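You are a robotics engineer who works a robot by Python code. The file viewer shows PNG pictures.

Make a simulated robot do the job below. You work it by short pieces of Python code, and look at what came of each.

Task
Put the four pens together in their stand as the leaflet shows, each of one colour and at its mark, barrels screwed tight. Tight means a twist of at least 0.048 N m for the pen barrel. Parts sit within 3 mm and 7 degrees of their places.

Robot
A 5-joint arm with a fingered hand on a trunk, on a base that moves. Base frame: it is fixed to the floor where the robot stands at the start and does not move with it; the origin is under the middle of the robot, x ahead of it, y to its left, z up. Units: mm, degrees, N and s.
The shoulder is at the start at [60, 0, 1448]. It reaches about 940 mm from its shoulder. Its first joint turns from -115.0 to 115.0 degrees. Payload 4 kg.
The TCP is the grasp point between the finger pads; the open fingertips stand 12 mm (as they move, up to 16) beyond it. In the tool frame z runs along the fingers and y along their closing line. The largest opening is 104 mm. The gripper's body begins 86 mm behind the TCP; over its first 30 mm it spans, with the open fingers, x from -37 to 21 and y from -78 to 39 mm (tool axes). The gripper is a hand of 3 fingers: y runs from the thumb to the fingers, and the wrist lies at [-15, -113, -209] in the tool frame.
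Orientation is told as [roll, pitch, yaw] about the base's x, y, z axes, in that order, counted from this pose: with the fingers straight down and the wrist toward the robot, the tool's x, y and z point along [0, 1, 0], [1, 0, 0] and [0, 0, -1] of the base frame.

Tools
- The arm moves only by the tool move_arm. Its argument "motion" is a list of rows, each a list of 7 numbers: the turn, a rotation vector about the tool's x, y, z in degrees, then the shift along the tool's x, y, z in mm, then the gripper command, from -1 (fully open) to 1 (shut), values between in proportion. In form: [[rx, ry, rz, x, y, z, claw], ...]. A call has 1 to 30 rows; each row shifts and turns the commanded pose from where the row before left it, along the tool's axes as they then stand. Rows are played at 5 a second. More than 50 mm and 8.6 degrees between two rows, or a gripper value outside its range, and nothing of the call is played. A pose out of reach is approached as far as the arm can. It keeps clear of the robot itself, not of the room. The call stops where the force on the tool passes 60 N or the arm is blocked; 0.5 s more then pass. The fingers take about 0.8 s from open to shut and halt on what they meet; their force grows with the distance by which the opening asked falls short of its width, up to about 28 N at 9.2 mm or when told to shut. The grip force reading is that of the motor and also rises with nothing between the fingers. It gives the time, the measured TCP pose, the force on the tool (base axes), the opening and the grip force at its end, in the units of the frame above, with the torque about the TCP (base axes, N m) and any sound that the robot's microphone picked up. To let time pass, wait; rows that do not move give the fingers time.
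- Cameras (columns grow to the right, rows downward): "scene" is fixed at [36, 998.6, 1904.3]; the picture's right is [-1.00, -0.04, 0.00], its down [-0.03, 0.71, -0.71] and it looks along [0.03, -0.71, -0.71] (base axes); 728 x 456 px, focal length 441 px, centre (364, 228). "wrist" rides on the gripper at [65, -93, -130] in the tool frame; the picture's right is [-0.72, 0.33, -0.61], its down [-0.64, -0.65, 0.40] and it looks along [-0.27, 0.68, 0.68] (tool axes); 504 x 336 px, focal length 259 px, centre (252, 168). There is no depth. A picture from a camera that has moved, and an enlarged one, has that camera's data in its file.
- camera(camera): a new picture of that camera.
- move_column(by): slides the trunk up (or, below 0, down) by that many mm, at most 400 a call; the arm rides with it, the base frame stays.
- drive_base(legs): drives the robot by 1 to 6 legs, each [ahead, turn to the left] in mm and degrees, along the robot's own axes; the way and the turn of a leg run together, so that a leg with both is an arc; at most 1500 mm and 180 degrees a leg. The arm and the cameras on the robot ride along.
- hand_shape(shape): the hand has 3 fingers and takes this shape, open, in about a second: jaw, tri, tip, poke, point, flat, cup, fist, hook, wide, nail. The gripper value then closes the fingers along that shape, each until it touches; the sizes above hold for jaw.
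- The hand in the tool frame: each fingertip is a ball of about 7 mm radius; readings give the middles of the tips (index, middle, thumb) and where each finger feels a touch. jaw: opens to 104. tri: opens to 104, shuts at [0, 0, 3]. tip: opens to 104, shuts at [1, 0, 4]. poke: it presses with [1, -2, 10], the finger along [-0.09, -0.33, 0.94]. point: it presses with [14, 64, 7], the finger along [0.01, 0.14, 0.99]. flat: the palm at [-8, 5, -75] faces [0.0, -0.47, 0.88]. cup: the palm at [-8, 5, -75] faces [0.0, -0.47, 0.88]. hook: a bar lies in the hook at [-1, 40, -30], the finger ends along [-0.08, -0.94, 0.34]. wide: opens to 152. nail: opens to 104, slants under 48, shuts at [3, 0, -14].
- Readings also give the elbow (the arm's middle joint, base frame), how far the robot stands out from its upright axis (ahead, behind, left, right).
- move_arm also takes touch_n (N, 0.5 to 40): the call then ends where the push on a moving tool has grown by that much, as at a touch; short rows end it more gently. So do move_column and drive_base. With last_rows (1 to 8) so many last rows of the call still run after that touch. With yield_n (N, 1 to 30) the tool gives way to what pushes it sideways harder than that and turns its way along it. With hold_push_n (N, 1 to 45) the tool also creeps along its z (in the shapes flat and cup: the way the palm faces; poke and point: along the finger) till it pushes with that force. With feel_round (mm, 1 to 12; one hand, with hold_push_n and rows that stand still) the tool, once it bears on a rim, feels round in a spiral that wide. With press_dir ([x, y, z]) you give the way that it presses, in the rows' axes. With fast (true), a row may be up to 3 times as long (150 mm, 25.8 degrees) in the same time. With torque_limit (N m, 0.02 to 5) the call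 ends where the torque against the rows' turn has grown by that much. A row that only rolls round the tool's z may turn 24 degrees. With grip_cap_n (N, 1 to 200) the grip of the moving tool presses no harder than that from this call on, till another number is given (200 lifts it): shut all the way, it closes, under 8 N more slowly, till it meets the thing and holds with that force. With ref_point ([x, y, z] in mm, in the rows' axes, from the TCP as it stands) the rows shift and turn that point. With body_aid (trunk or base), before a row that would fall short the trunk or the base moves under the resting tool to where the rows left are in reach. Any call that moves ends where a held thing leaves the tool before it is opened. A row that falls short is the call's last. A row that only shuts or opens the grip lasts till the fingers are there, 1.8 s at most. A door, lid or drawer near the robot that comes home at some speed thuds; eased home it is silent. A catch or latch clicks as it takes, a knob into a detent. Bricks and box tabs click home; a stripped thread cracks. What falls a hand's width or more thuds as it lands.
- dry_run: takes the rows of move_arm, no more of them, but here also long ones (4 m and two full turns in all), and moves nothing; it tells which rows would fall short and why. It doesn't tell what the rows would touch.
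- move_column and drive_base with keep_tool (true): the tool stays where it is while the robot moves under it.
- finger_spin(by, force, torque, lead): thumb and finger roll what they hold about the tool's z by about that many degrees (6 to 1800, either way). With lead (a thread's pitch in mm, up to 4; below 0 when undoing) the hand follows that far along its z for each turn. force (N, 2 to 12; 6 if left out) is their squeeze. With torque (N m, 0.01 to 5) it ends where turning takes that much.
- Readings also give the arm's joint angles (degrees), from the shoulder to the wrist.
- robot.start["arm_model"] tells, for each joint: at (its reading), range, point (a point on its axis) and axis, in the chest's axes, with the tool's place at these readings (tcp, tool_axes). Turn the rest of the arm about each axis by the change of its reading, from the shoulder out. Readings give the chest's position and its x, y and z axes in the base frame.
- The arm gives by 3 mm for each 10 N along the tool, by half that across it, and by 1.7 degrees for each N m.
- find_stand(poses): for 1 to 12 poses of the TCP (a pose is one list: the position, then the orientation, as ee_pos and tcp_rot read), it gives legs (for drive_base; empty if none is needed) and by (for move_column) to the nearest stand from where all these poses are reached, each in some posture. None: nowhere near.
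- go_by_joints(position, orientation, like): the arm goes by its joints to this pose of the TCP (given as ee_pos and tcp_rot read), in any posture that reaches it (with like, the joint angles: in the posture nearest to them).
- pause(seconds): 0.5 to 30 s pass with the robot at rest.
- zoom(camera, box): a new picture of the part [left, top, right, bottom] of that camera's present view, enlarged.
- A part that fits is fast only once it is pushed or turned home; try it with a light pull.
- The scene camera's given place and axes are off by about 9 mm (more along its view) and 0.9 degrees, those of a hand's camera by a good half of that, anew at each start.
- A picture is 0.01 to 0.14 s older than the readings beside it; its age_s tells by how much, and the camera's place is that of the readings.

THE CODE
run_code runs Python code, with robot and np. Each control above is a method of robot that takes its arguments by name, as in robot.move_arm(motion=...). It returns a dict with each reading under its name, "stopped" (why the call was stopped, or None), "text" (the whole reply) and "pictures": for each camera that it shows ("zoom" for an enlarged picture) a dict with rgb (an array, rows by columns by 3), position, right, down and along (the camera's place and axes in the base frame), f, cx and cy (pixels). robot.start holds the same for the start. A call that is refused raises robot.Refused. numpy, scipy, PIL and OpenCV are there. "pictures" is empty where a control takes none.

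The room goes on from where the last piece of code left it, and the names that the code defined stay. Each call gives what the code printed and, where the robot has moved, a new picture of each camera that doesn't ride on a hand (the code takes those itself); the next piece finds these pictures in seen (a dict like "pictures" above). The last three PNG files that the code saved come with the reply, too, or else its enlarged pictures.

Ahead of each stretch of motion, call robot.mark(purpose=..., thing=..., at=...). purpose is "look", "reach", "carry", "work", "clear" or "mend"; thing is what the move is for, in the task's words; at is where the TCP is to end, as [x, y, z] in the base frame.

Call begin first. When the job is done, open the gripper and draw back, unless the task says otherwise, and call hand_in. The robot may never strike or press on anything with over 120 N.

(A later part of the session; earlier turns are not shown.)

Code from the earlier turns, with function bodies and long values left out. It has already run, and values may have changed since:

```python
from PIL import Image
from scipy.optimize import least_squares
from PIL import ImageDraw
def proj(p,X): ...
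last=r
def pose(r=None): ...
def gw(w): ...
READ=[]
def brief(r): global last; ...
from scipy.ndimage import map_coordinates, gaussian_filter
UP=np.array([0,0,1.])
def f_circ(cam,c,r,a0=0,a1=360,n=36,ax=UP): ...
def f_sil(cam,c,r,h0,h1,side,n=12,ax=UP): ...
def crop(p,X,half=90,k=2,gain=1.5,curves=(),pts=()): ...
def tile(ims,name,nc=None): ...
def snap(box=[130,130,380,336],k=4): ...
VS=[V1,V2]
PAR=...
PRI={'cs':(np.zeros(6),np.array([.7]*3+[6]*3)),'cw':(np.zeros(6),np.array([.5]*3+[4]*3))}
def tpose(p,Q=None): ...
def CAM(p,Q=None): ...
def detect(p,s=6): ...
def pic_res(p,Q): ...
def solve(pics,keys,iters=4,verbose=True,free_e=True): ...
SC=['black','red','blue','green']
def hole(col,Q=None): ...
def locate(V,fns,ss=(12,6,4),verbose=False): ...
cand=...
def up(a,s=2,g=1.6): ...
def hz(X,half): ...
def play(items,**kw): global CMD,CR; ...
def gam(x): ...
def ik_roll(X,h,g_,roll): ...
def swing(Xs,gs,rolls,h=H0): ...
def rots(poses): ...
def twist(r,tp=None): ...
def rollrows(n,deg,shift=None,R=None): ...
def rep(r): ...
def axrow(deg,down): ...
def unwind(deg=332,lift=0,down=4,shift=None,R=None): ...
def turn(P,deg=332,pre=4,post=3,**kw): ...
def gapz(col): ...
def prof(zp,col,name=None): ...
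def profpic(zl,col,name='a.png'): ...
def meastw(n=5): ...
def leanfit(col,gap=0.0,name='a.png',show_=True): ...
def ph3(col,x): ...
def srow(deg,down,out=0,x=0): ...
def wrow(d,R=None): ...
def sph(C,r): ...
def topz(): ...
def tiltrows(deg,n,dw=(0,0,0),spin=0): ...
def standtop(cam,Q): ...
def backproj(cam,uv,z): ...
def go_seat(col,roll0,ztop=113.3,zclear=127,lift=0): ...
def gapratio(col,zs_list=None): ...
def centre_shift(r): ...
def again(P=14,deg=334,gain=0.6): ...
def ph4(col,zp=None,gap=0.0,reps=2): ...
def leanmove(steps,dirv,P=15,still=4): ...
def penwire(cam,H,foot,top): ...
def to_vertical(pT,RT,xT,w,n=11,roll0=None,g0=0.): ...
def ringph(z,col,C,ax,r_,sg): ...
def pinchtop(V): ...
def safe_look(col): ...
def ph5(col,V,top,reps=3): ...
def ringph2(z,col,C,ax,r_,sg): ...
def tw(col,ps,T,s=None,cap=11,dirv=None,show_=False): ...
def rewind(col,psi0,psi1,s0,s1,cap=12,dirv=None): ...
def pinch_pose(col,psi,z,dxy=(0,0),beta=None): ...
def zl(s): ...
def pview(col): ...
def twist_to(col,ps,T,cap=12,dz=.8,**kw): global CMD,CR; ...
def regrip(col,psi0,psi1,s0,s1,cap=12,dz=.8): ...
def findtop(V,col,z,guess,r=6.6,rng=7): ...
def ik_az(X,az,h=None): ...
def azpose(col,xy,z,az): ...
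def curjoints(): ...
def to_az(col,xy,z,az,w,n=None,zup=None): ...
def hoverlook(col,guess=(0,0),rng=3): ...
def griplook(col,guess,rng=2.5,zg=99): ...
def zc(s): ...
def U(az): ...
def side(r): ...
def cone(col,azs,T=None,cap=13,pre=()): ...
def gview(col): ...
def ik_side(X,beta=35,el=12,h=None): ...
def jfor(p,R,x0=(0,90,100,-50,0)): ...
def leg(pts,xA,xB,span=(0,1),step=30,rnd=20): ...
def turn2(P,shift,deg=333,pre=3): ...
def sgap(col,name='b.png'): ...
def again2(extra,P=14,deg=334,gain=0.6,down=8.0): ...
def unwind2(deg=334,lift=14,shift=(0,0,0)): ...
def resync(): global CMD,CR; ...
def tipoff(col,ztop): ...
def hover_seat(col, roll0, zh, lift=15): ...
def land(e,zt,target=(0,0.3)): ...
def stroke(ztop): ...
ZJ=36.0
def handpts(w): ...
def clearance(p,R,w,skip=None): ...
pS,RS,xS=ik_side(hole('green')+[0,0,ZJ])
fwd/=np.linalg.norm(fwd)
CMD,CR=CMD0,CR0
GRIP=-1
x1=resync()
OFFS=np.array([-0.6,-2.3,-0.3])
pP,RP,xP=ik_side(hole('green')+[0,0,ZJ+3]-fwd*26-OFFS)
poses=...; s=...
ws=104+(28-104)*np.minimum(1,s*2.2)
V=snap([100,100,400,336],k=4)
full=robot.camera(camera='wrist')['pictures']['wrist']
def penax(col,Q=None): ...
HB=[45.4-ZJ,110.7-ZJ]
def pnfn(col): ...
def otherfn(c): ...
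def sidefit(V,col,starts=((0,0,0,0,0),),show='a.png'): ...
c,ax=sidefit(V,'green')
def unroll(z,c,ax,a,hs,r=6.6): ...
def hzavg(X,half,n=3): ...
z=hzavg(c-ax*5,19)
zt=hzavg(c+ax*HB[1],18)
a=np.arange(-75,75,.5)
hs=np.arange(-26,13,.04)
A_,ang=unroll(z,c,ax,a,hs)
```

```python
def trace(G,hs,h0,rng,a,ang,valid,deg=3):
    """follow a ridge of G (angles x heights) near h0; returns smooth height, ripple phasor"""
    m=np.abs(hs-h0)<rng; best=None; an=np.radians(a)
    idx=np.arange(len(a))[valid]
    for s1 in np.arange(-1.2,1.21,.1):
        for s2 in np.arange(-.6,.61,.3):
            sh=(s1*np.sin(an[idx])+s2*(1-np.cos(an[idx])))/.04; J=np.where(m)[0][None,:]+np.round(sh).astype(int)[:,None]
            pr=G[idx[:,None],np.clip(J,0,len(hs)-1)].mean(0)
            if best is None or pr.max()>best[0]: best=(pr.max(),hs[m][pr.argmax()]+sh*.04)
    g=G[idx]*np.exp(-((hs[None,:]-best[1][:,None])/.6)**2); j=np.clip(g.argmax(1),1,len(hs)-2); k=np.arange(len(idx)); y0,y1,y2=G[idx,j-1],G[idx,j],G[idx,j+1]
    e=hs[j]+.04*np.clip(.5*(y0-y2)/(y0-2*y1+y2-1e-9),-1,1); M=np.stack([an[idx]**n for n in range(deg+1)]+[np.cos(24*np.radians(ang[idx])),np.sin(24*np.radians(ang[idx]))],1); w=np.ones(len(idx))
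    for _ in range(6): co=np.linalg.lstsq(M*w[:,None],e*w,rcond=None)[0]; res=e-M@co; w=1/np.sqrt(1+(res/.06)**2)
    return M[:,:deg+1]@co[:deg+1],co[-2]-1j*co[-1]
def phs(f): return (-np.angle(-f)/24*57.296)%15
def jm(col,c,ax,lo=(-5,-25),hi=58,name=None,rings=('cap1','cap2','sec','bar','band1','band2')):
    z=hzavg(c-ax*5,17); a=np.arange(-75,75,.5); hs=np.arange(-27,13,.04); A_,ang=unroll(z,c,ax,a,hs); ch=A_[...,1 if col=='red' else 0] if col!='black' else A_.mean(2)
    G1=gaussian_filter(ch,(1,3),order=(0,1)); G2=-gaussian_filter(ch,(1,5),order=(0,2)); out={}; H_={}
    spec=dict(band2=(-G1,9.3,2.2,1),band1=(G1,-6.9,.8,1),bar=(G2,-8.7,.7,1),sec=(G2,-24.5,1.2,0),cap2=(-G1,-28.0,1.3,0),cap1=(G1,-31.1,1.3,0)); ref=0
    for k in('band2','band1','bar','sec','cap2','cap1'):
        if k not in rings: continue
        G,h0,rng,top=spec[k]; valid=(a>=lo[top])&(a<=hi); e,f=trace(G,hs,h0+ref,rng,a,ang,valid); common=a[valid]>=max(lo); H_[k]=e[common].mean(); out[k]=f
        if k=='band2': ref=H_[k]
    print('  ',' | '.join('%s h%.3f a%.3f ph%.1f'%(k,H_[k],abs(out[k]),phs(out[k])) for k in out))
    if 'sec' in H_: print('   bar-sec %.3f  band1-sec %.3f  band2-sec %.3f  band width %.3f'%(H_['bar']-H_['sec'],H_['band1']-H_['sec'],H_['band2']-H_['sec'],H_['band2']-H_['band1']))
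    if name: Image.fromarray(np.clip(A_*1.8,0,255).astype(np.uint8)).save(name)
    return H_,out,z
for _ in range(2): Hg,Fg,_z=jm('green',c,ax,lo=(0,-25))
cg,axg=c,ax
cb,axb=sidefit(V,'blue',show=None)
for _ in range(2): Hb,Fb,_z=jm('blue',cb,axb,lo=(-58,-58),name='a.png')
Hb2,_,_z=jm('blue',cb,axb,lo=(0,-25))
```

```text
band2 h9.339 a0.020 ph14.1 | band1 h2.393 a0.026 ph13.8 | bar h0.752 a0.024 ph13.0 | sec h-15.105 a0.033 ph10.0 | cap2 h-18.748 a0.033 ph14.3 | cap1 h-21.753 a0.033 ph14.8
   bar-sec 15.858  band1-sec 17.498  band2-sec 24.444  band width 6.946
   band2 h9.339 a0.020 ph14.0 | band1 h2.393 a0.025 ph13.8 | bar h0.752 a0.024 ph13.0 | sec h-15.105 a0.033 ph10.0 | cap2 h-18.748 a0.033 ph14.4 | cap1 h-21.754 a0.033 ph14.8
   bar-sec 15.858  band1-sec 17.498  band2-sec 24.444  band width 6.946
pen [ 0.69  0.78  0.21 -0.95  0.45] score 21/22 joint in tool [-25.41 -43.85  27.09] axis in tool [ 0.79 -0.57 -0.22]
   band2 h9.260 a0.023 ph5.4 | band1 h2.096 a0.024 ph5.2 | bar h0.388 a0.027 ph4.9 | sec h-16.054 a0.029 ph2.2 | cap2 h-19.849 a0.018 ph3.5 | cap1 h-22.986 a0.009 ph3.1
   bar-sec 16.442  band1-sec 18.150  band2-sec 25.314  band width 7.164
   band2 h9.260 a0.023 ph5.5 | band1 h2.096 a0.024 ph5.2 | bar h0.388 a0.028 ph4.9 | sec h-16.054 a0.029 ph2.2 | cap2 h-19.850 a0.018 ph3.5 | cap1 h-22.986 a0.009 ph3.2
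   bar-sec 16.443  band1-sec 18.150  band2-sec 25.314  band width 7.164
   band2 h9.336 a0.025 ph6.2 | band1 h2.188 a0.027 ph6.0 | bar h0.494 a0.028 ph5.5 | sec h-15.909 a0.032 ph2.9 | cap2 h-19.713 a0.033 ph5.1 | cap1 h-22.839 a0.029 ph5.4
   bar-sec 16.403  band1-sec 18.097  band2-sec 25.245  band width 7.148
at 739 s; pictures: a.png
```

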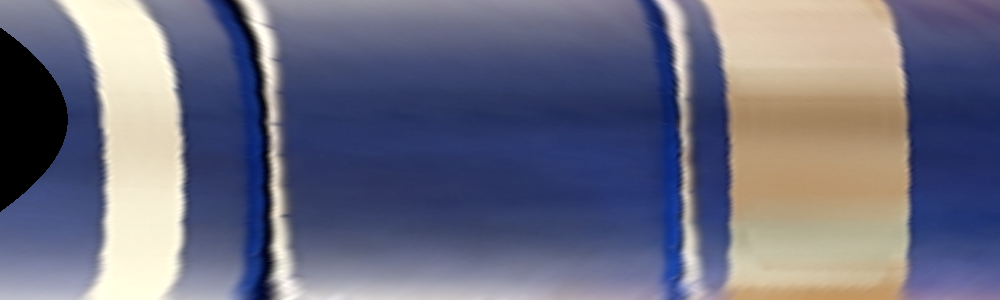

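```python
HS=np.array([0.6,-0.3,1.4])
def side_in(V,c,ax,dz=0.3,h=None,steps=(.25,.55,.82,1),beta=35):
    h=HS if h is None else h; t,R=tpose(V); J=c+ax*dz; off=t-CMD
    X0=CMD+CR@h; X1=J-off+(CR-R)@h*0; poses=[ik_side(X0+(X1-X0)*[k,k,min(1,k*1.6)],beta=beta,h=h)[:2] for k in steps]; return poses
c,ax=cg,axg; PAR['pn']=np.r_[c-hole('green')-[0,0,ZJ],np.degrees(ax[:2])]
poses=side_in(V,c,ax); print(rots(poses))
r=play([(p,GRIP) for p in poses])
def sview(col,name='a.png',guess=None):
    V=snap([110,150,300,270],k=4); V['fns']=[]; PAR['e%d'%V['i']]=np.zeros(6)
    g=PAR['pn'].copy() if guess is None else guess; c,ax=sidefit(V,col,starts=(g,),show=None); cam=CAM(V); t,R=tpose(V)
    f=np.cross(ax,R[:,1]); f/=np.linalg.norm(f); f*=np.sign(f@R[:,2]); l=np.cross(ax,f); tp=[t+R@np.array(last['fingertips'][k])-c for k in(0,2)]
    print('   index (fwd,left,up)',np.round([tp[0]@f,tp[0]@l,tp[0]@ax],1),'thumb',np.round([tp[1]@f,tp[1]@l,tp[1]@ax],1),'pen fwd in tool %.2f'%((c-t)@f))
    cv=[proj(cam,F[0]) for _,F in pnfn(col)(cam,PAR)]
    im=crop(V,proj(cam,c+ax*30),360,1.4,1.5,curves=cv); im.crop((0,200,1008,800)).save(name); return V,c,ax,f
V,c,ax,f=sview('green')
```

```text
(array([0.5, 0.5, 0.5, 0.3]), array([6.1, 7.3, 6.6, 4.4]))
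t 740.5 pos [544.0, -114.5, 864.8] rot [75.5, 34.9, -114.8] F [-0.9, 0.3, 0.4] w 24.3 gf 0.0  
   tips [0.9, 21.2, 5.8] [0.5, -22.1, 3.5] touch None T [0.04, 0.03, 0.0] []
pen [ 0.03  0.79  0.66 -0.01  0.05] score 36/40 joint in tool [-0.33  1.61  1.48] axis in tool [ 0.79 -0.57 -0.2 ]
   index (fwd,left,up) [  4.5 -16.1 -11.1] thumb [ 2.2 19.3 13.8] pen fwd in tool 1.35
at 741 s; pictures: scene, a.png
```

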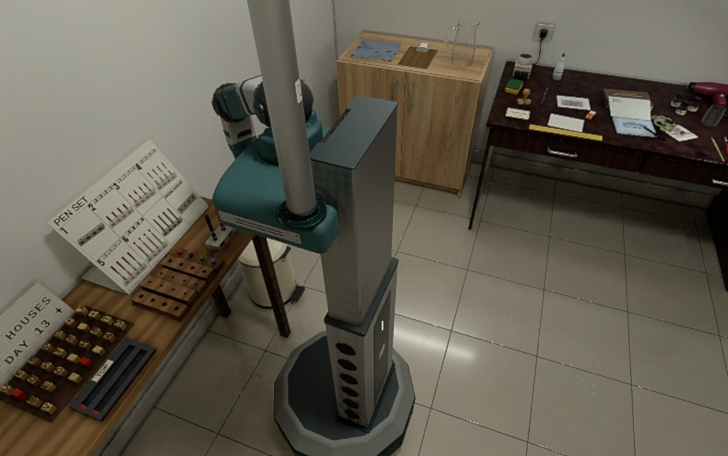

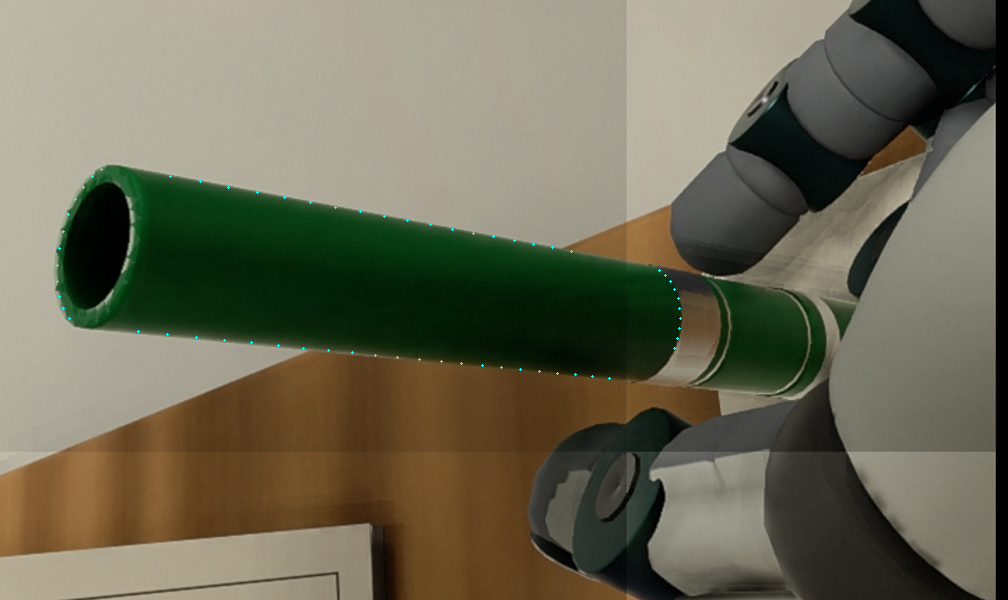

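```python
H0g,F0g,_z=jm('green',c,ax,lo=(-15,-15),rings=('cap2','sec','bar','band1','band2'))
H0g2,F0g2,_z=jm('green',c,ax,lo=(-58,-58),rings=('cap2','sec','bar','band1','band2'))
l=np.cross(ax,f)
def shift(d,g=None,n=2,extra=0,**kw):
    X0=CMD+CR@HS; g=GRIP if g is None else g
    it=[(ik_side(X0+np.array(d)*k/n,h=HS)[:2],GRIP) for k in range(1,n+1)]+[(None,g)]*extra; return play(it,**kw)
robot.mark(purpose='work',thing='green pen barrel',at=(CMD+l*-1.5).tolist())
r=shift(l*-1.5+[0,0,-1.0],g=1,extra=1,grip_cap_n=10)
V,c,ax,f=sview('green'); H1,F1,z=jm('green',c,ax,lo=(-15,-15),rings=('cap2','sec','bar','band1','band2'),name='b.png')
```

```text
band2 h9.028 a0.024 ph14.8 | band1 h2.020 a0.032 ph14.7 | bar h0.406 a0.032 ph13.9 | sec h-15.619 a0.034 ph11.4 | cap2 h-19.389 a0.030 ph1.0
   bar-sec 16.025  band1-sec 17.639  band2-sec 24.647  band width 7.008
   band2 h8.977 a0.025 ph13.6 | band1 h1.965 a0.028 ph13.5 | bar h0.357 a0.033 ph13.4 | sec h-15.674 a0.032 ph10.8 | cap2 h-19.456 a0.019 ph14.1
   bar-sec 16.031  band1-sec 17.639  band2-sec 24.652  band width 7.012
t 742.6 pos [540.7, -114.9, 865.3] rot [75.5, 34.8, -114.9] F [0.3, -1.8, 0.2] w 12.7 gf 10.0  
   tips [1.2, 11.8, 4.2] [-0.9, -15.2, 2.3] touch [[-2.1, 8.7, 3.0], None, [2.2, -10.5, 2.0]] T [-0.07, 0.05, -0.01] []
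pen [-0.78  1.44  1.74 -2.16  0.27] score 23/26 joint in tool [-0.19 -0.87  2.17] axis in tool [ 0.79 -0.56 -0.24]
   index (fwd,left,up) [  2.4 -10.9  -6.5] thumb [-0.1 12.3  7.4] pen fwd in tool 2.02
   band2 h7.883 a0.032 ph10.8 | band1 h0.689 a0.030 ph10.8 | bar h-0.965 a0.035 ph10.6 | sec h-17.477 a0.035 ph8.0 | cap2 h-20.794 a0.039 ph11.9
   bar-sec 16.512  band1-sec 18.166  band2-sec 25.360  band width 7.195
at 743 s; pictures: scene, a.png, b.png
```

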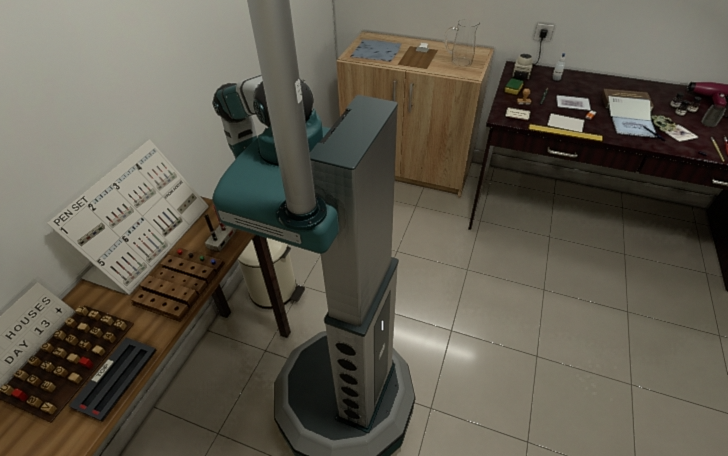

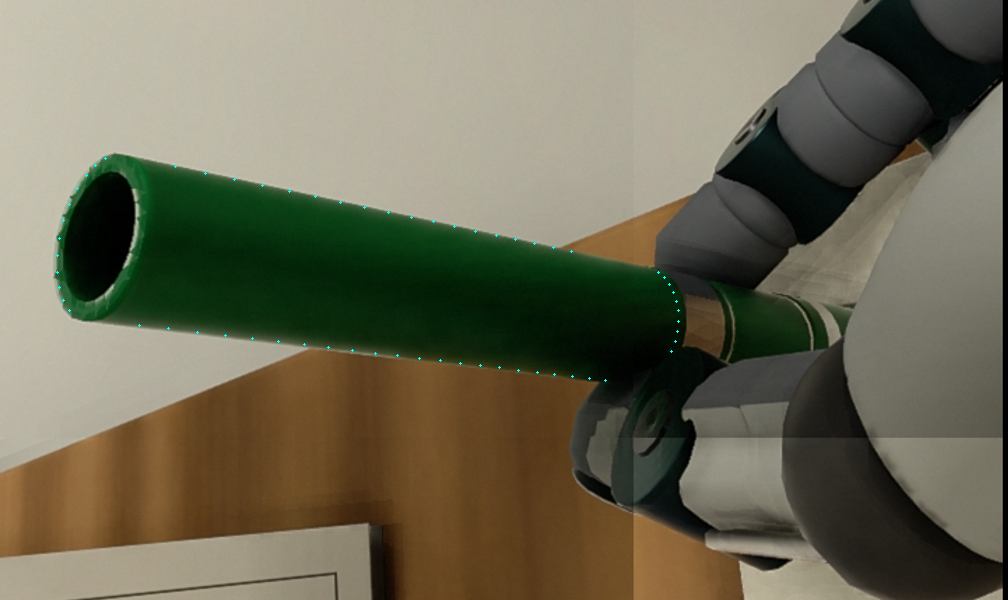

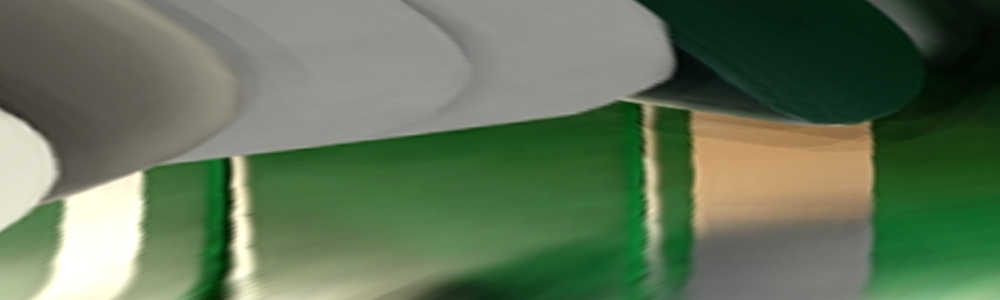

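```python
RH=dict(top=110.7-ZJ,band2=9.35,band1=2.35,sec=-15.3,cap2=-19.05)
def pfeats(cam,q,col,lo=-10):
    ax=np.array([np.radians(q[3]),np.radians(q[4]),1]); ax/=np.linalg.norm(ax); c=hole(col)+[q[0],q[1],ZJ+q[2]]
    F=[f_sil(cam,c,6.57,24,72,-1,30,ax),f_sil(cam,c,6.57,18,72,1,30,ax),f_sil(cam,c,6.57,-14,-9,1,4,ax),f_circ(cam,c+ax*(RH['top']-.25),6.5,105,255,20,ax),f_circ(cam,c+ax*RH['band2'],6.57,lo,62,12,ax),f_circ(cam,c+ax*RH['band1'],6.57,lo,62,12,ax),f_circ(cam,c+ax*RH['cap2'],6.9,max(lo,12),62,10,ax)]
    return [np.concatenate([x[k] for x in F]) for k in range(3)],c,ax
def track(V,col,q0,zprior=(0.6,0.4),lo=-10,ss=(16,8,4,3)):
    cam=CAM(V); I=gaussian_filter(np.sqrt(V['rgb'].astype(float)+4),(1,1,0)); q=np.array(q0,float)
    for s_ in ss:
        (X,n3,tg),_,_=pfeats(cam,q,col,lo); uv=proj(cam,X); t2=proj(cam,X+tg*.1)-uv; t2/=np.linalg.norm(t2,axis=1)[:,None]; n2=np.c_[-t2[:,1],t2[:,0]]; d=np.arange(-s_,s_+.01,.25)
        P=np.mean([np.stack([map_coordinates(I[...,k],[(uv[:,1]+t2[:,1]*o)[:,None]+n2[:,1:]*d-.5,(uv[:,0]+t2[:,0]*o)[:,None]+n2[:,:1]*d-.5],order=1) for k in range(3)],-1) for o in(-2,0,2)],0)
        g=np.linalg.norm(gaussian_filter(P,(0,2,0),order=(0,1,0)),axis=2); j=np.clip((g*np.exp(-.25*(d/s_)**2)).argmax(1),1,len(d)-2); k=np.arange(len(j)); y0,y1,y2=g[k,j-1],g[k,j],g[k,j+1]
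        e=uv+n2*(d[j]+.25*np.clip(.5*(y0-y2)/(y0-2*y1+y2-1e-9),-1,1))[:,None]; ok=y1>0.03
        def res(x): return np.r_[((proj(cam,pfeats(cam,x,col,lo)[0][0])-e)*n2).sum(1)[ok]/.5,(x[2]-zprior[0])/zprior[1]]
        r=least_squares(res,q,loss='cauchy',f_scale=max(1,s_/4)); q=r.x
    (X,_,_),c,ax=pfeats(cam,q,col,lo); return q,c,ax,(np.abs(r.fun)<2).sum(),len(X),proj(cam,X)
TR={}
def sview(col,name='a.png',q0=None,zprior=(0.6,0.4),lo=-10,V=None):
    if V is None: V=snap([110,150,300,270],k=4); V['fns']=[]; PAR['e%d'%V['i']]=np.zeros(6)
    q,c,ax,n,N,uv=track(V,col,PAR['pn'] if q0 is None else q0,zprior,lo); PAR['pn']=q; cam=CAM(V); t,R=tpose(V)
    f=np.cross(ax,R[:,1]); f/=np.linalg.norm(f); f*=np.sign(f@R[:,2]); l=np.cross(ax,f); tp=[t+R@V['ft'][k]-c for k in(0,2)]
    app=(c-t)@f+((c-t)@ax)*((c-cam['position'])@f)/((cam['position']-c)@ax)
    print('   pen',np.round(q,2),'n %d/%d'%(n,N),'in tool',np.round((c-t)@R,2),np.round(ax@R,3),'\n   index (fwd,left,up)',np.round([tp[0]@f,tp[0]@l,tp[0]@ax],1),'thumb',np.round([tp[1]@f,tp[1]@l,tp[1]@ax],1),'pen fwd %.2f up %.2f apparent fwd %.2f'%((c-t)@f,(c-t)@ax,app))
    if name: crop(V,proj(cam,c+ax*30),360,1.4,1.5,curves=[uv]).crop((0,200,1008,800)).save(name)
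    return V,c,ax,f
Vopen=VS[-2]; Vcl=VS[-1]
for zp in((0.6,0.4),(0.6,3)):
    sview('green',None,q0=[0,.8,.6,0,0],V=Vopen,zprior=zp,lo=-50); V,c,ax,f=sview('green',q0=[0,.8,.6,0,0],V=Vcl,zprior=zp)
H1,F1,z=jm('green',c,ax,lo=(10,-8),rings=('cap2','sec','bar','band1','band2'),name='b.png')
```

```text
pen [-0.72  1.45  1.54 -0.19  0.18] n 92/118 in tool [-0.03  0.86  0.41] [ 0.79 -0.57 -0.21] 
   index (fwd,left,up) [  5.5 -16.4 -12.1] thumb [ 3.1 19.  13. ] pen fwd 0.39 up -0.60 apparent fwd -0.11
   pen [-2.53  2.97  2.83 -1.75 -0.11] n 92/118 in tool [-0.25 -2.03 -0.13] [ 0.8  -0.56 -0.23] 
   index (fwd,left,up) [  4.6 -11.6  -7.6] thumb [ 2.1 11.7  6.3] pen fwd -0.19 up 0.96 apparent fwd 0.59
   pen [-0.72  1.46  1.55 -0.2   0.19] n 93/118 in tool [-0.02  0.86  0.4 ] [ 0.79 -0.57 -0.21] 
   index (fwd,left,up) [  5.5 -16.4 -12.1] thumb [ 3.1 19.  12.9] pen fwd 0.38 up -0.59 apparent fwd -0.11
   pen [-2.53  2.97  2.83 -1.75 -0.11] n 92/118 in tool [-0.25 -2.03 -0.13] [ 0.8  -0.56 -0.23] 
   index (fwd,left,up) [  4.6 -11.6  -7.6] thumb [ 2.1 11.7  6.3] pen fwd -0.19 up 0.97 apparent fwd 0.59
   band2 h9.323 a0.026 ph11.4 | band1 h2.365 a0.030 ph11.6 | bar h0.792 a0.037 ph10.7 | sec h-15.120 a0.037 ph8.4 | cap2 h-18.950 a0.035 ph12.9
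   bar-sec 15.912  band1-sec 17.485  band2-sec 24.443  band width 6.958
at 743 s; pictures: a.png, b.png
```

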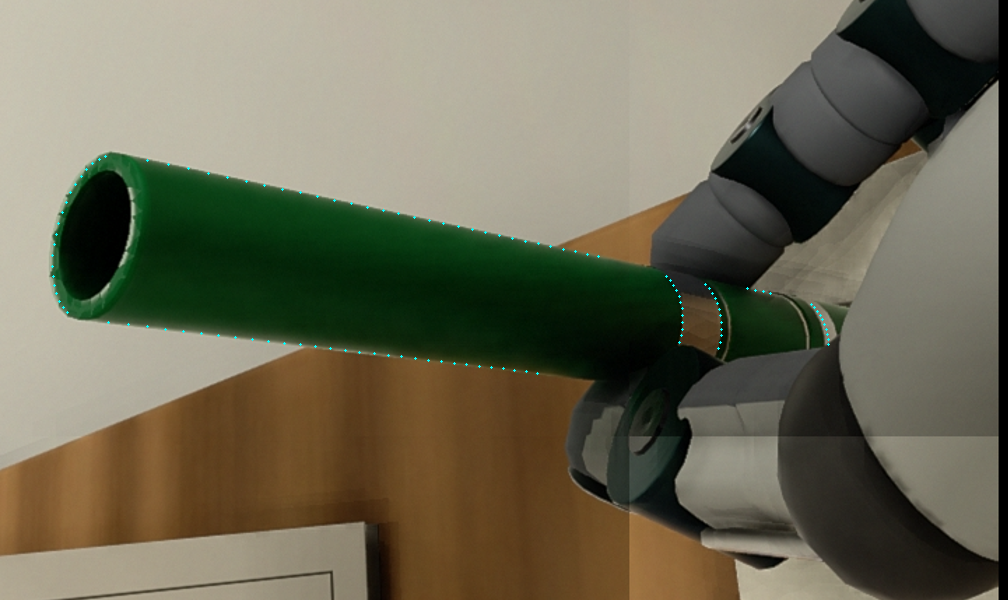

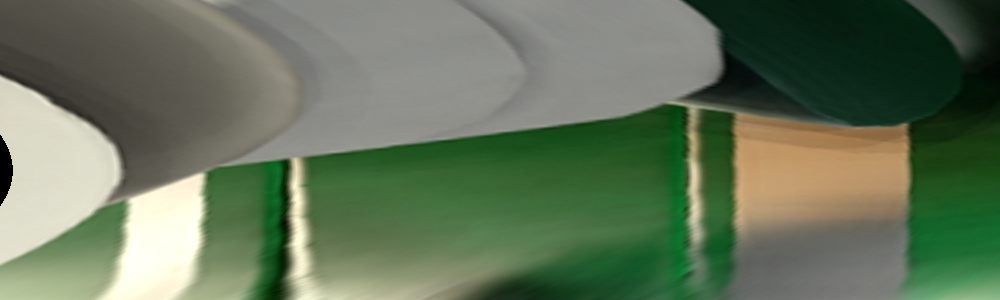

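```python
FW=RS[:,2].copy(); FW[2]=0; FW/=np.linalg.norm(FW)
def push(col,d,cap,lat=0,dz=0,still=3,name='a.png',step=1.0):
    global V,c,ax,f,H1,F1
    fw=CR[:,2].copy(); fw=np.cross(UP,CR[:,1]); fw/=np.linalg.norm(fw); fw*=np.sign(fw@CR[:,2]); le=np.cross(UP,fw)
    r=shift(fw*d+le*lat+UP*dz,n=max(1,int(np.ceil(abs(d)/step))),extra=still,grip_cap_n=cap); F=np.array(r.get('mean force',r['contact_force']))
    print('   force fwd %.2f left %.2f up %.2f'%(F@fw,F@le,F[2]),[l for l in r['text'].split('\n') if 'hear' in l])
    V,c,ax,f=sview(col,name,zprior=(.6,3)); H1,F1,z=jm(col,c,ax,lo=(12,-5),rings=('cap2','sec','bar','band1','band2'),name='b.png')
    pb=phs(F1['bar']); print('   bar-sec phase %.1f'%((pb-phs(F1['sec']))%15)); return r
r=push('green',2,18)
```

```text
t 743.7 pos [542.7, -116.6, 864.3] rot [75.5, 34.9, -114.7] F [0.3, -0.4, 0.5] w 9.5 gf 18.0  
   tips [4.4, 9.6, 3.7] [-1.2, -11.2, 2.3] touch [[2.6, 6.0, 3.4], None, [1.7, -8.0, 1.7]] T [-0.08, -0.02, 0.01] ['mean force: [-0.15, -1.05, -0.07]']
   force fwd 0.31 left -1.01 up -0.07 []
   pen [-4.02  0.26  4.16 -3.58  0.82] n 47/118 in tool [ 2.36 -1.38 -3.23] [ 0.78 -0.56 -0.27] 
   index (fwd,left,up) [ 7.2 -8.9 -6.4] thumb [ 4.1 11.   1.2] pen fwd -2.29 up 3.49 apparent fwd 0.32
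   band2 h9.393 a0.030 ph10.7 | band1 h2.350 a0.032 ph8.2 | bar h0.820 a0.031 ph7.0 | sec h-15.459 a0.035 ph13.6 | cap2 h-19.485 a0.027 ph3.3
   bar-sec 16.280  band1-sec 17.809  band2-sec 24.852  band width 7.043
   bar-sec phase 8.4
at 744 s; pictures: scene, a.png, b.png
```

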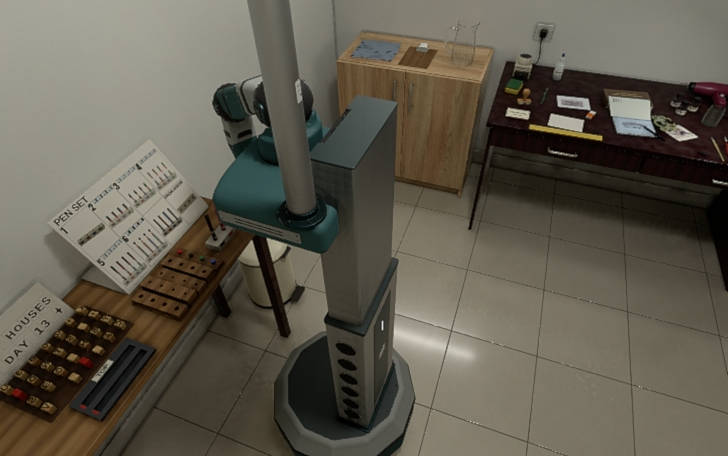

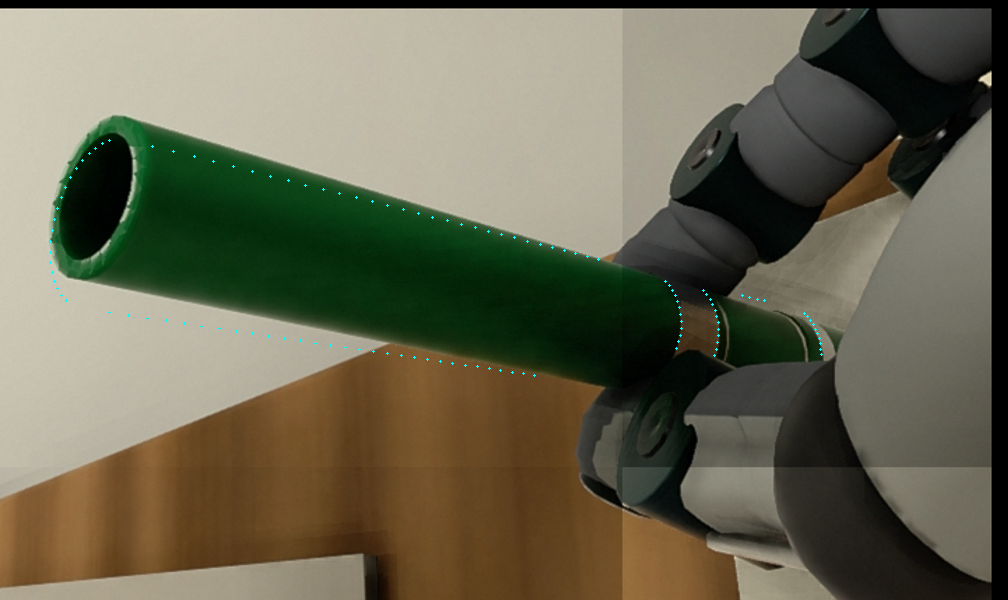

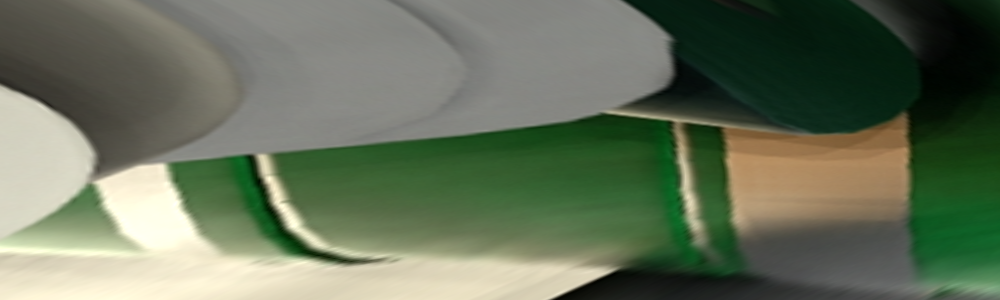

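```python
def track_ms(V,col,q0,lo=-10):
    t,R=tpose(V); fw=np.cross(UP,R[:,1]); fw/=np.linalg.norm(fw); fw*=np.sign(fw@R[:,2]); le=np.cross(UP,fw); best=None
    for dl in(0,-3,3,-6):
        for df in(0,-1.5,1.5):
            q=np.array(q0,float); q[3:5]+=le[:2]*dl; q[:2]+=fw[:2]*df
            o=track(V,col,q,(0.6,3),lo,ss=(20,10,4,3))
            if best is None or o[3]>best[3]: best=o
            if best[3]>=88: return best
    return best
def sview(col,name='a.png',q0=None,zprior=None,lo=-10,V=None):
    if V is None: V=snap([110,130,300,270],k=4); V['fns']=[]; PAR['e%d'%V['i']]=np.zeros(6)
    q,c,ax,n,N,uv=track_ms(V,col,PAR['pn'] if q0 is None else q0,lo); PAR['pn']=q; cam=CAM(V); t,R=tpose(V)
    f=np.cross(ax,R[:,1]); f/=np.linalg.norm(f); f*=np.sign(f@R[:,2]); l=np.cross(ax,f); tp=[t+R@V['ft'][k]-c for k in(0,2)]
    app=(c-t)@f+((c-t)@ax)*((c-cam['position'])@f)/((cam['position']-c)@ax)
    print('   pen',np.round(q,2),'n %d/%d'%(n,N),'in tool',np.round((c-t)@R,2),np.round(ax@R,3),'\n   index (fwd,left,up)',np.round([tp[0]@f,tp[0]@l,tp[0]@ax],1),'thumb',np.round([tp[1]@f,tp[1]@l,tp[1]@ax],1),'pen fwd %.2f up %.2f apparent fwd %.2f'%((c-t)@f,(c-t)@ax,app))
    if name: crop(V,proj(cam,c+ax*30),360,1.4,1.5,curves=[uv]).crop((0,170,1008,800)).save(name)
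    return V,c,ax,f
V,c,ax,f=sview('green',q0=[-2,1,2,-2,-2]); H1,F1,z=jm('green',c,ax,lo=(12,-5),rings=('cap2','sec','bar','band1','band2'),name='b.png'); Image.fromarray(np.clip(z['rgb']*1.8,0,255).astype(np.uint8)).resize((1008,672)).save('c.png')
```

```text
pen [-3.23  0.41  2.83 -2.97 -2.32] n 99/118 in tool [ 1.21 -1.   -2.25] [ 0.82 -0.52 -0.24] 
   index (fwd,left,up) [ 6.6 -9.8 -4.4] thumb [ 3.7 10.6  2.3] pen fwd -1.82 up 2.06 apparent fwd -0.16
   band2 h9.325 a0.030 ph14.2 | band1 h2.332 a0.030 ph14.5 | bar h0.754 a0.035 ph13.3 | sec h-15.248 a0.034 ph11.1 | cap2 h-19.053 a0.031 ph0.4
   bar-sec 16.001  band1-sec 17.580  band2-sec 24.573  band width 6.993
at 744 s; pictures: a.png, b.png, c.png
```

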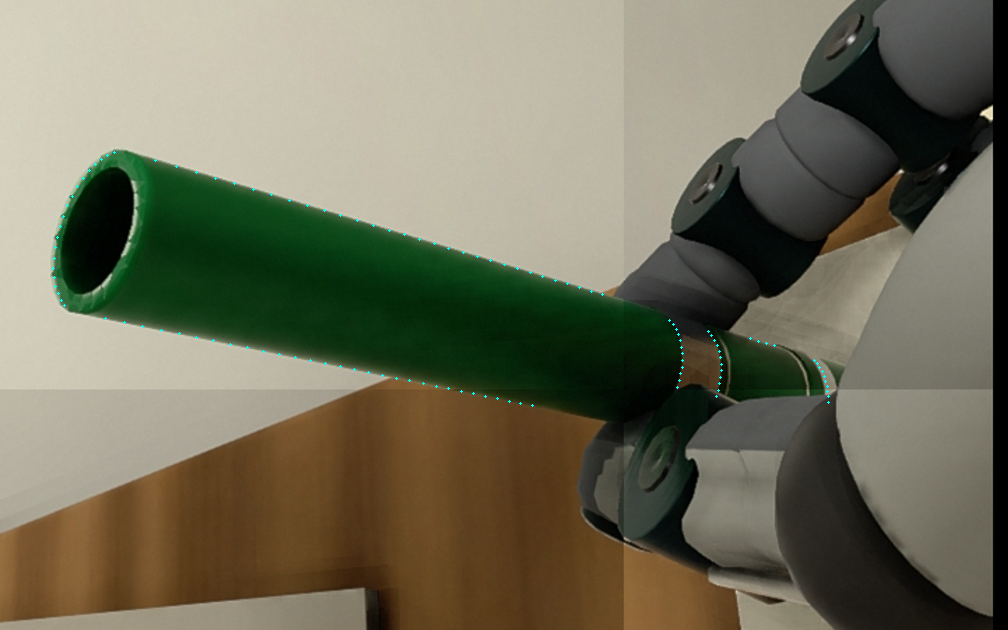

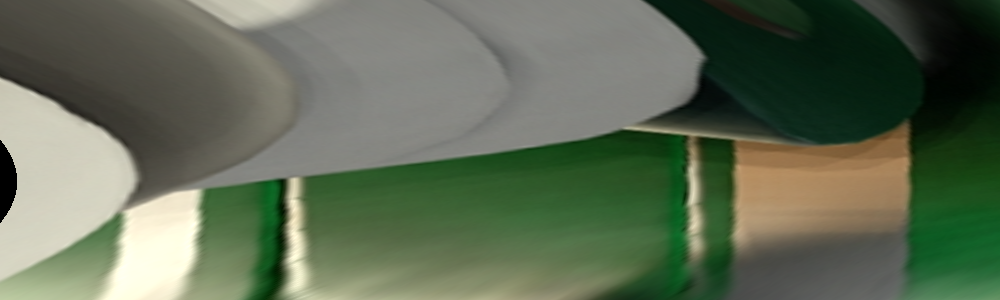

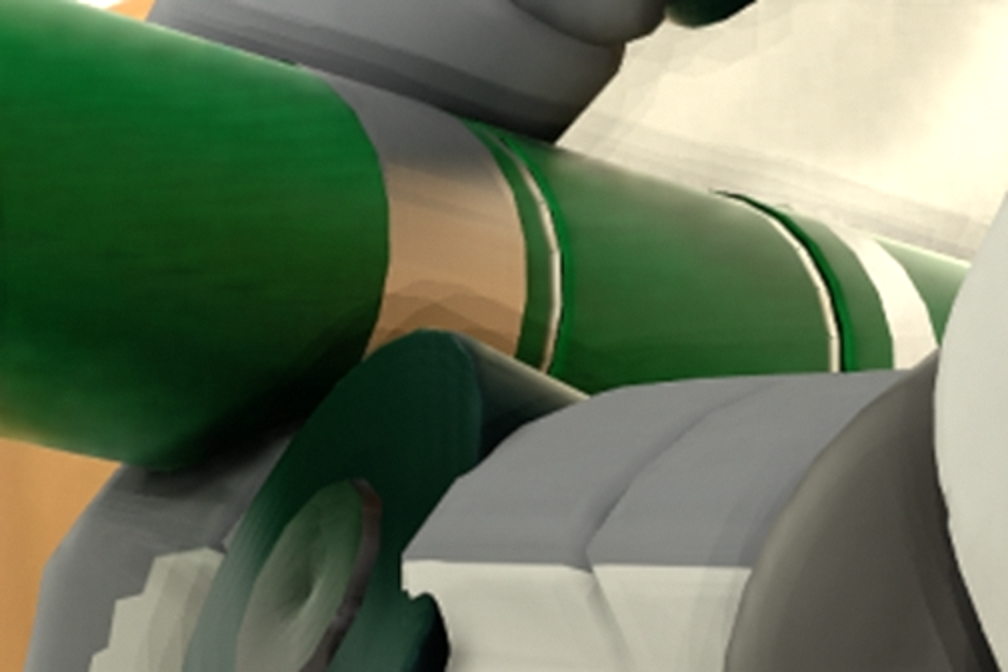

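```python
for i,r_ in enumerate(READ):
    if r_.get('shape') in('tip','tri') and r_.get('touch') and r_['finger_force']>7.5:
        p,R=pose(r_); F=np.array(r_.get('mean force',r_['contact_force']))@R
        print(i,r_['time'],r_['shape'],'gf',r_['finger_force'],'w',r_['gripper_width'],'idx',r_['fingertips'][0],'th',r_['fingertips'][2],'touch',r_['touch'][0],r_['touch'][2],'Ftool',np.round(F,1))
```

```text
3 17.4 tri gf 12.2 w 5.5 idx [8.4, 4.1, 3.4] th [1.1, -9.6, 1.3] touch [2.7, 1.9, 2.7] [-0.7, -3.6, 2.9] Ftool [ 0.2  0.6 -0.7]
4 19.5 tri gf 11.5 w 3.1 idx [8.2, 3.0, 2.8] th [-0.4, -9.0, 3.0] touch [3.3, 1.1, 3.8] [-1.4, -3.8, 3.1] Ftool [ 0.3 -0.8  0.4]
5 21.0 tri gf 12.4 w 4.1 idx [8.6, 3.9, 3.1] th [-0.1, -10.3, 2.2] touch [2.7, 2.1, 2.1] [-1.8, -5.1, 2.1] Ftool [-0.2 -0.1  0.3]
6 22.6 tri gf 11.9 w 4.1 idx [8.6, 3.9, 3.1] th [-0.5, -8.6, 1.4] touch [2.0, 1.3, 3.1] [-2.4, -4.7, 3.5] Ftool [ 0.1 -1.3 -0.7]
7 24.6 tri gf 15.4 w 3.2 idx [5.6, -4.1, 0.6] th [1.1, -5.2, 2.1] touch None [2.4, -3.5, 1.2] Ftool [ 1.  -1.5 -1.4]
11 35.7 tip gf 18.3 w 7.2 idx [1.9, 8.0, 4.4] th [-1.2, -12.0, 2.3] touch [2.3, 3.8, 4.0] [-0.7, -8.3, 1.4] Ftool [-0.6  1.2 -0.1]
12 37.6 tip gf 17.5 w 7.5 idx [1.4, 7.0, 4.0] th [0.5, -12.7, 1.4] touch [3.2, 2.5, 3.9] [2.3, -8.0, 1.6] Ftool [-5.4  3.  -3.4]
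17 45.3 tip gf 8.0 w 9.8 idx [0.6, 11.2, 4.3] th [-0.3, -11.1, 3.2] touch [-0.7, 7.2, 3.8] [0.5, -6.9, 2.8] Ftool [ 1.3 -0.5 -0.4]
18 47.7 tip gf 10.8 w 7.8 idx [0.6, 11.2, 4.3] th [-0.3, -11.1, 3.2] touch [-0.3, 6.8, 4.4] [1.6, -6.9, 2.8] Ftool [ 0.1  0.  -1.4]
19 48.7 tip gf 10.5 w 7.6 idx [0.6, 11.2, 4.3] th [-0.3, -11.1, 3.2] touch [-0.3, 7.7, 3.7] [0.8, -7.2, 3.1] Ftool [ 1.3  1.5 -0.4]
20 50.9 tip gf 13.9 w 9.6 idx [1.5, 10.2, 3.8] th [-0.3, -11.1, 3.2] touch [1.2, 7.0, 6.6] [1.5, -10.4, 6.2] Ftool [  0.5  -0.2 -14. ]
21 51.8 tip gf 9.5 w 9.3 idx [1.5, 10.2, 3.8] th [-0.3, -11.1, 3.2] touch [0.8, 7.5, 4.7] [1.2, -6.9, 3.2] Ftool [ 0.9 -0.3 -6.2]
22 52.8 tip gf 8.9 w 9.8 idx [0.6, 11.3, 4.1] th [-0.3, -11.1, 3.2] touch [-0.5, 5.9, 3.5] [1.1, -6.9, 2.7] Ftool [-0.   0.3  0.6]
24 57.5 tip gf 14.7 w 9.6 idx [0.3, 8.9, 3.1] th [0.0, -11.2, 2.6] touch [2.5, 6.9, 5.5] [0.4, -9.9, 5.1] Ftool [ -1.6   0.  -17.2]
25 58.5 tip gf 9.9 w 8.3 idx [1.0, 9.5, 3.7] th [0.0, -11.2, 2.6] touch [0.5, 5.2, 4.0] [0.1, -8.4, 2.0] Ftool [-1.2  1.7 -0.8]
26 59.6 tip gf 9.0 w 7.7 idx [1.0, 9.5, 3.7] th [-1.0, -10.9, 2.9] touch [1.2, 4.4, 3.6] [-0.5, -7.7, 2.7] Ftool [0.2 2.5 0.3]
27 60.7 tip gf 9.0 w 7.7 idx [1.0, 9.5, 3.7] th [-1.0, -10.9, 2.9] touch [1.0, 4.6, 4.5] [0.0, -8.0, 1.6] Ftool [ 0.2  2.4 -0.4]
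28 62.5 tip gf 8.9 w 8.3 idx [1.0, 9.5, 3.7] th [-1.0, -10.9, 2.9] touch [1.0, 4.7, 3.8] [-0.3, -8.1, 3.1] Ftool [ 0.1  1.4 -0.4]
35 76.0 tip gf 7.6 w 8.2 idx [1.6, 10.7, 3.6] th [0.8, -14.1, 2.6] touch [1.8, 5.2, 4.2] [0.3, -8.0, 3.2] Ftool [ 0.3  0.7 -0.2]
57 125.0 tip gf 9.6 w 8.7 idx [1.4, 12.5, 3.3] th [1.9, -10.7, 3.4] touch [1.1, 7.4, 3.9] [1.2, -6.2, 3.3] Ftool [-1.1 -0.4 -2. ]
58 126.0 tip gf 9.5 w 7.9 idx [1.4, 12.5, 3.3] th [1.9, -10.7, 3.4] touch [1.4, 7.3, 4.1] [0.5, -6.2, 3.4] Ftool [-0.3 -0.6 -0.1]
59 127.5 tip gf 10.3 w 7.9 idx [1.4, 12.5, 3.3] th [1.9, -10.7, 3.4] touch [0.9, 7.1, 4.2] [0.0, -5.6, 2.9] Ftool [ 0.5 -0.2 -2.3]
65 143.1 tip gf 10.4 w 7.8 idx [1.0, 10.0, 4.1] th [-0.6, -12.2, 3.6] touch [1.5, 5.8, 3.7] [-0.2, -7.1, 3.1] Ftool [ 0.6  0.2 -1.8]
71 157.6 tip gf 10.5 w 6.2 idx [0.9, 9.0, 3.8] th [0.3, -13.2, 2.8] touch [1.2, 4.4, 4.7] [1.0, -7.9, 2.8] Ftool [-0.3 -0.2 -2.5]
77 171.2 tip gf 10.2 w 7.4 idx [0.8, 10.2, 4.2] th [0.8, -13.4, 3.8] touch [0.9, 6.2, 4.1] [-0.3, -7.1, 4.0] Ftool [-0.3  0.5 -2.9]
86 187.1 tip gf 9.1 w 3.1 idx [1.2, 7.0, 3.0] th [0.7, -9.6, 3.1] touch [3.9, 3.2, 3.2] [1.9, -5.0, 2.9] Ftool [ 0.4 -0.5 -2.9]
87 188.3 tip gf 9.1 w 2.7 idx [1.9, 7.0, 3.9] th [1.0, -9.8, 2.3] touch [2.9, 3.0, 3.4] [2.4, -4.6, 2.3] Ftool [ 0.2 -0.6 -1.6]
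95 199.4 tip gf 7.7 w 4.4 idx [1.3, 9.0, 3.7] th [-0.5, -9.5, 3.4] touch [0.9, 4.2, 4.1] [0.2, -4.1, 3.3] Ftool [-0.7  0.7  0. ]
103 215.8 tip gf 8.0 w 1.6 idx [1.0, 7.5, 4.6] th [0.0, -10.0, 2.3] touch [0.9, 2.7, 3.6] [-0.1, -5.4, 3.1] Ftool [ 0.1 -0.8 -1. ]
104 216.6 tip gf 8.1 w 1.6 idx [1.0, 7.5, 4.6] th [0.0, -10.0, 2.3] touch [0.8, 3.7, 4.7] [-0.5, -4.7, 3.4] Ftool [ 0.2  0.7 -0.2]
105 218.3 tip gf 8.2 w 1.8 idx [1.0, 7.5, 4.6] th [0.0, -10.0, 2.3] touch [0.6, 2.4, 4.0] [0.0, -5.0, 2.8] Ftool [-0.1  0.7 -3.4]
113 235.0 tip gf 8.3 w 4.0 idx [2.5, 8.2, 3.8] th [1.8, -9.8, 3.1] touch [1.5, 3.2, 3.7] [1.4, -4.9, 2.9] Ftool [-0.7 -0.9 -1.8]
114 237.0 tip gf 9.4 w 3.0 idx [2.5, 8.2, 3.8] th [1.8, -9.8, 3.1] touch [0.8, 4.2, 4.6] [0.9, -3.7, 3.2] Ftool [-0.3  0.2 -4.1]
118 245.1 tip gf 9.6 w 2.3 idx [1.8, 6.6, 4.3] th [0.3, -9.9, 2.6] touch [0.2, 2.3, 4.0] [-1.3, -5.1, 1.9] Ftool [ 0.3  0.6 -3.5]
128 264.7 tip gf 9.2 w 2.6 idx [0.9, 7.0, 4.1] th [0.1, -10.7, 2.3] touch [0.6, 2.4, 4.5] [2.3, -4.8, 2.7] Ftool [ 1.1 -0.2 -4.5]
152 365.6 tip gf 8.3 w 11.6 idx [1.0, 10.8, 4.0] th [-0.4, -11.9, 1.9] touch [2.2, 6.1, 2.9] [-0.5, -5.9, 2.1] Ftool [ 0.1 -0.1 -0. ]
153 378.0 tip gf 8.5 w 9.2 idx [0.8, 9.7, 3.8] th [-0.9, -12.7, 2.9] touch [0.7, 5.0, 5.0] [0.6, -6.7, 2.6] Ftool [-0.  -0.1 -0.1]
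154 380.9 tip gf 9.9 w 9.1 idx [0.8, 9.7, 3.8] th [0.5, -11.5, 2.9] touch [0.1, 6.2, 3.0] [0.2, -7.3, 3.3] Ftool [ 1.5 -0.2 -2.4]
156 390.9 tip gf 9.4 w 0.1 idx [1.7, 2.2, 3.5] th [0.2, -8.1, 3.1] touch [-0.1, 3.0, -14.3] None Ftool [ 0.7  0.3 -0.2]
205 542.4 tip gf 11.3 w 9.9 idx [0.8, 11.3, 3.5] th [-1.0, -10.3, 2.4] touch [0.1, 6.8, 4.5] [0.4, -6.5, 2.5] Ftool [ 0.1  0.2 -0. ]
206 544.7 tip gf 11.2 w 9.2 idx [0.8, 11.3, 3.5] th [-0.4, -12.0, 3.5] touch [0.0, 5.6, 4.0] [0.0, -5.9, 3.1] Ftool [-0.5 -1.9 -0.1]
207 546.0 tip gf 10.9 w 8.9 idx [0.9, 9.5, 4.4] th [-0.4, -12.0, 3.5] touch [0.1, 6.7, 4.5] [0.1, -7.2, 2.9] Ftool [-0.5 -2.   0.1]
208 547.3 tip gf 11.1 w 8.3 idx [-0.2, 10.3, 4.1] th [0.6, -12.5, 3.0] touch [0.2, 6.2, 4.1] [1.0, -5.2, 2.7] Ftool [-1.3 -2.1 -0.6]
209 549.3 tip gf 10.7 w 8.0 idx [-0.2, 10.3, 4.1] th [0.6, -12.5, 3.0] touch [0.1, 6.5, 4.4] [1.0, -6.7, 2.8] Ftool [-1.1 -1.9 -0.3]
210 550.1 tip gf 10.6 w 8.0 idx [-0.2, 10.3, 4.1] th [0.6, -12.5, 3.0] touch [0.3, 6.1, 4.3] [1.0, -5.4, 2.2] Ftool [-1.6 -0.6 -0.9]
211 551.0 tip gf 11.5 w 8.0 idx [-0.2, 10.3, 4.1] th [0.9, -11.9, 3.2] touch [-0.1, 6.8, 4.4] [0.8, -6.2, 3.5] Ftool [-1.6 -1.4  0.1]
212 551.8 tip gf 11.1 w 8.0 idx [-0.2, 10.3, 4.1] th [0.9, -11.9, 3.2] touch [1.2, 5.3, 4.1] [0.7, -6.2, 3.0] Ftool [-1.  -1.5 -0.4]
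213 558.4 tip gf 12.1 w 5.1 idx [0.9, 9.1, 3.7] th [-0.4, -13.3, 2.3] touch [1.1, 3.9, 4.2] [-0.3, -8.4, 3.2] Ftool [ 0.1 -2.4 -0. ]
214 559.9 tip gf 12.0 w 4.1 idx [1.1, 7.3, 4.5] th [-0.8, -13.9, 3.0] touch [-0.2, 4.0, 4.3] [-1.8, -8.2, 3.3] Ftool [-1.7 -0.7 -0.7]
215 566.8 tip gf 12.2 w 9.7 idx [2.7, 9.5, 3.6] th [-0.4, -13.5, 2.3] touch [0.8, 4.9, 4.1] [0.0, -8.6, 1.8] Ftool [-0.2 -2.5 -1. ]
216 568.5 tip gf 12.3 w 9.8 idx [1.4, 9.6, 2.8] th [-0.4, -13.5, 2.3] touch [0.0, 4.7, 4.4] [0.2, -7.6, 1.5] Ftool [-0.4 -4.2 -1. ]
217 570.7 tip gf 11.7 w 10.1 idx [1.4, 9.6, 2.8] th [-0.1, -12.9, 2.8] touch [-0.2, 4.2, 3.8] [1.5, -7.9, 1.8] Ftool [-3.7 -2.3 -0.5]
218 571.5 tip gf 12.0 w 10.5 idx [1.4, 9.6, 2.8] th [0.0, -13.4, 3.0] touch [0.6, 5.2, 4.0] [0.4, -7.7, 0.8] Ftool [-2.8 -2.7 -2.8]
219 577.3 tip gf 13.6 w 10.7 idx [2.1, 9.5, 2.6] th [0.0, -13.4, 3.0] touch [1.8, 5.1, 3.4] [0.6, -8.7, 1.2] Ftool [ 0.6 -3.4  0.1]
223 586.5 tip gf 12.9 w 14.1 idx [1.5, 11.3, 4.0] th [0.2, -14.6, 2.1] touch [2.6, 7.8, 6.2] [0.6, -9.8, -2.1] Ftool [ 0.4 -1.1  0.6]
224 588.2 tip gf 13.4 w 14.0 idx [1.1, 10.7, 2.8] th [0.2, -14.6, 2.1] touch [1.7, 7.0, 5.3] [0.9, -9.7, -2.4] Ftool [ 0.9 -2.8 -1.5]
225 588.7 tip gf 12.7 w 14.0 idx [1.1, 10.7, 2.8] th [0.2, -14.6, 2.1] touch [0.2, 6.4, 5.3] [0.9, -9.6, -2.2] Ftool [ 2.2 -3.8 -0.7]
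230 598.0 tri gf 7.8 w 14.5 idx [8.7, 15.5, 3.9] th [1.4, -13.9, 3.3] touch [6.0, 12.2, 6.7] [-0.4, -9.2, -4.4] Ftool [0.  0.4 0. ]
231 599.2 tri gf 24.5 w 10.2 idx [11.1, 15.7, 4.1] th [-1.1, -6.4, 1.3] touch [7.9, 13.9, 7.5] [0.1, -5.3, -6.4] Ftool [ 0.1  1.6 -1.2]
278 742.6 tip gf 10.0 w 12.7 idx [1.2, 11.8, 4.2] th [-0.9, -15.2, 2.3] touch [-2.1, 8.7, 3.0] [2.2, -10.5, 2.0] Ftool [1.2 1.1 0.7]
279 743.7 tip gf 18.0 w 9.5 idx [4.4, 9.6, 3.7] th [-1.2, -11.2, 2.3] touch [2.6, 6.0, 3.4] [1.7, -8.0, 1.7] Ftool [0.6 0.9 0.2]
at 744 s; pictures: none, as the robot has not moved
```

```python
def fingercrop(Vv,box=(215,150,295,245),k=5):
    s=Vv['f']/258.6; u0=lambda u:(u-252)*s+Vv['cx']; v0=lambda v:(v-168)*s+Vv['cy']
    im=Image.fromarray(np.clip(Vv['rgb']*1.6,0,255).astype(np.uint8)).crop((u0(box[0]),v0(box[1]),u0(box[2]),v0(box[3]))).resize(((box[2]-box[0])*k,(box[3]-box[1])*k),Image.BICUBIC); d=ImageDraw.Draw(im)
    PAR.setdefault('e%d'%Vv['i'],np.zeros(6)); cam=CAM(Vv); t,R=tpose(Vv)
    for j in(0,2):
        X=t+R@Vv['ft'][j]; uv=proj(cam,X); u=((uv[0]-Vv['cx'])/s+252-box[0])*k; v=((uv[1]-Vv['cy'])/s+168-box[1])*k; rr=7.2*258.6/np.linalg.norm(X-cam['position'])*k; d.ellipse([u-rr,v-rr,u+rr,v+rr],outline=(0,255,255))
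    d.text((4,4),'%d gf %.0f %s'%(Vv['read'],READ[Vv['read']]['finger_force'],Vv['ft'][0]),fill=(255,255,0)); return im
cand=[v for v in VS if v['read'] in(11,12,208,217,219)]
sel=[]; 
for v in cand:
    if v['read'] not in [s_['read'] for s_ in sel]: sel.append(v)
print([v['read'] for v in sel])
tile([fingercrop(v) for v in sel[:3]+[Vopen,Vcl,VS[-1]]],'a.png',3)
```

```text
Traceback (most recent call last):
  File "code268", line 8, in <module>
    cand=[v for v in VS if v['read'] in(11,12,208,217,219)]
                           ~^^^^^^^^
KeyError: 'read'
at 744 s; pictures: none, as the robot has not moved
```

```python
cand=[v for v in VS if v.get('read') in(20,24,208,209,212,216,217,218,219) and v['rgb'].shape[0]>600]
sel=[]
for v in cand:
    if v['read'] not in [s_['read'] for s_ in sel]: sel.append(v)
print([v['read'] for v in sel])
tile([fingercrop(v) for v in [sel[0],sel[len(sel)//2],sel[-1]]+[Vopen,Vcl,VS[-1]]],'a.png',3)
```

```text
[20, 24, 209, 212, 216, 217, 218, 219]
at 744 s; pictures: a.png
```

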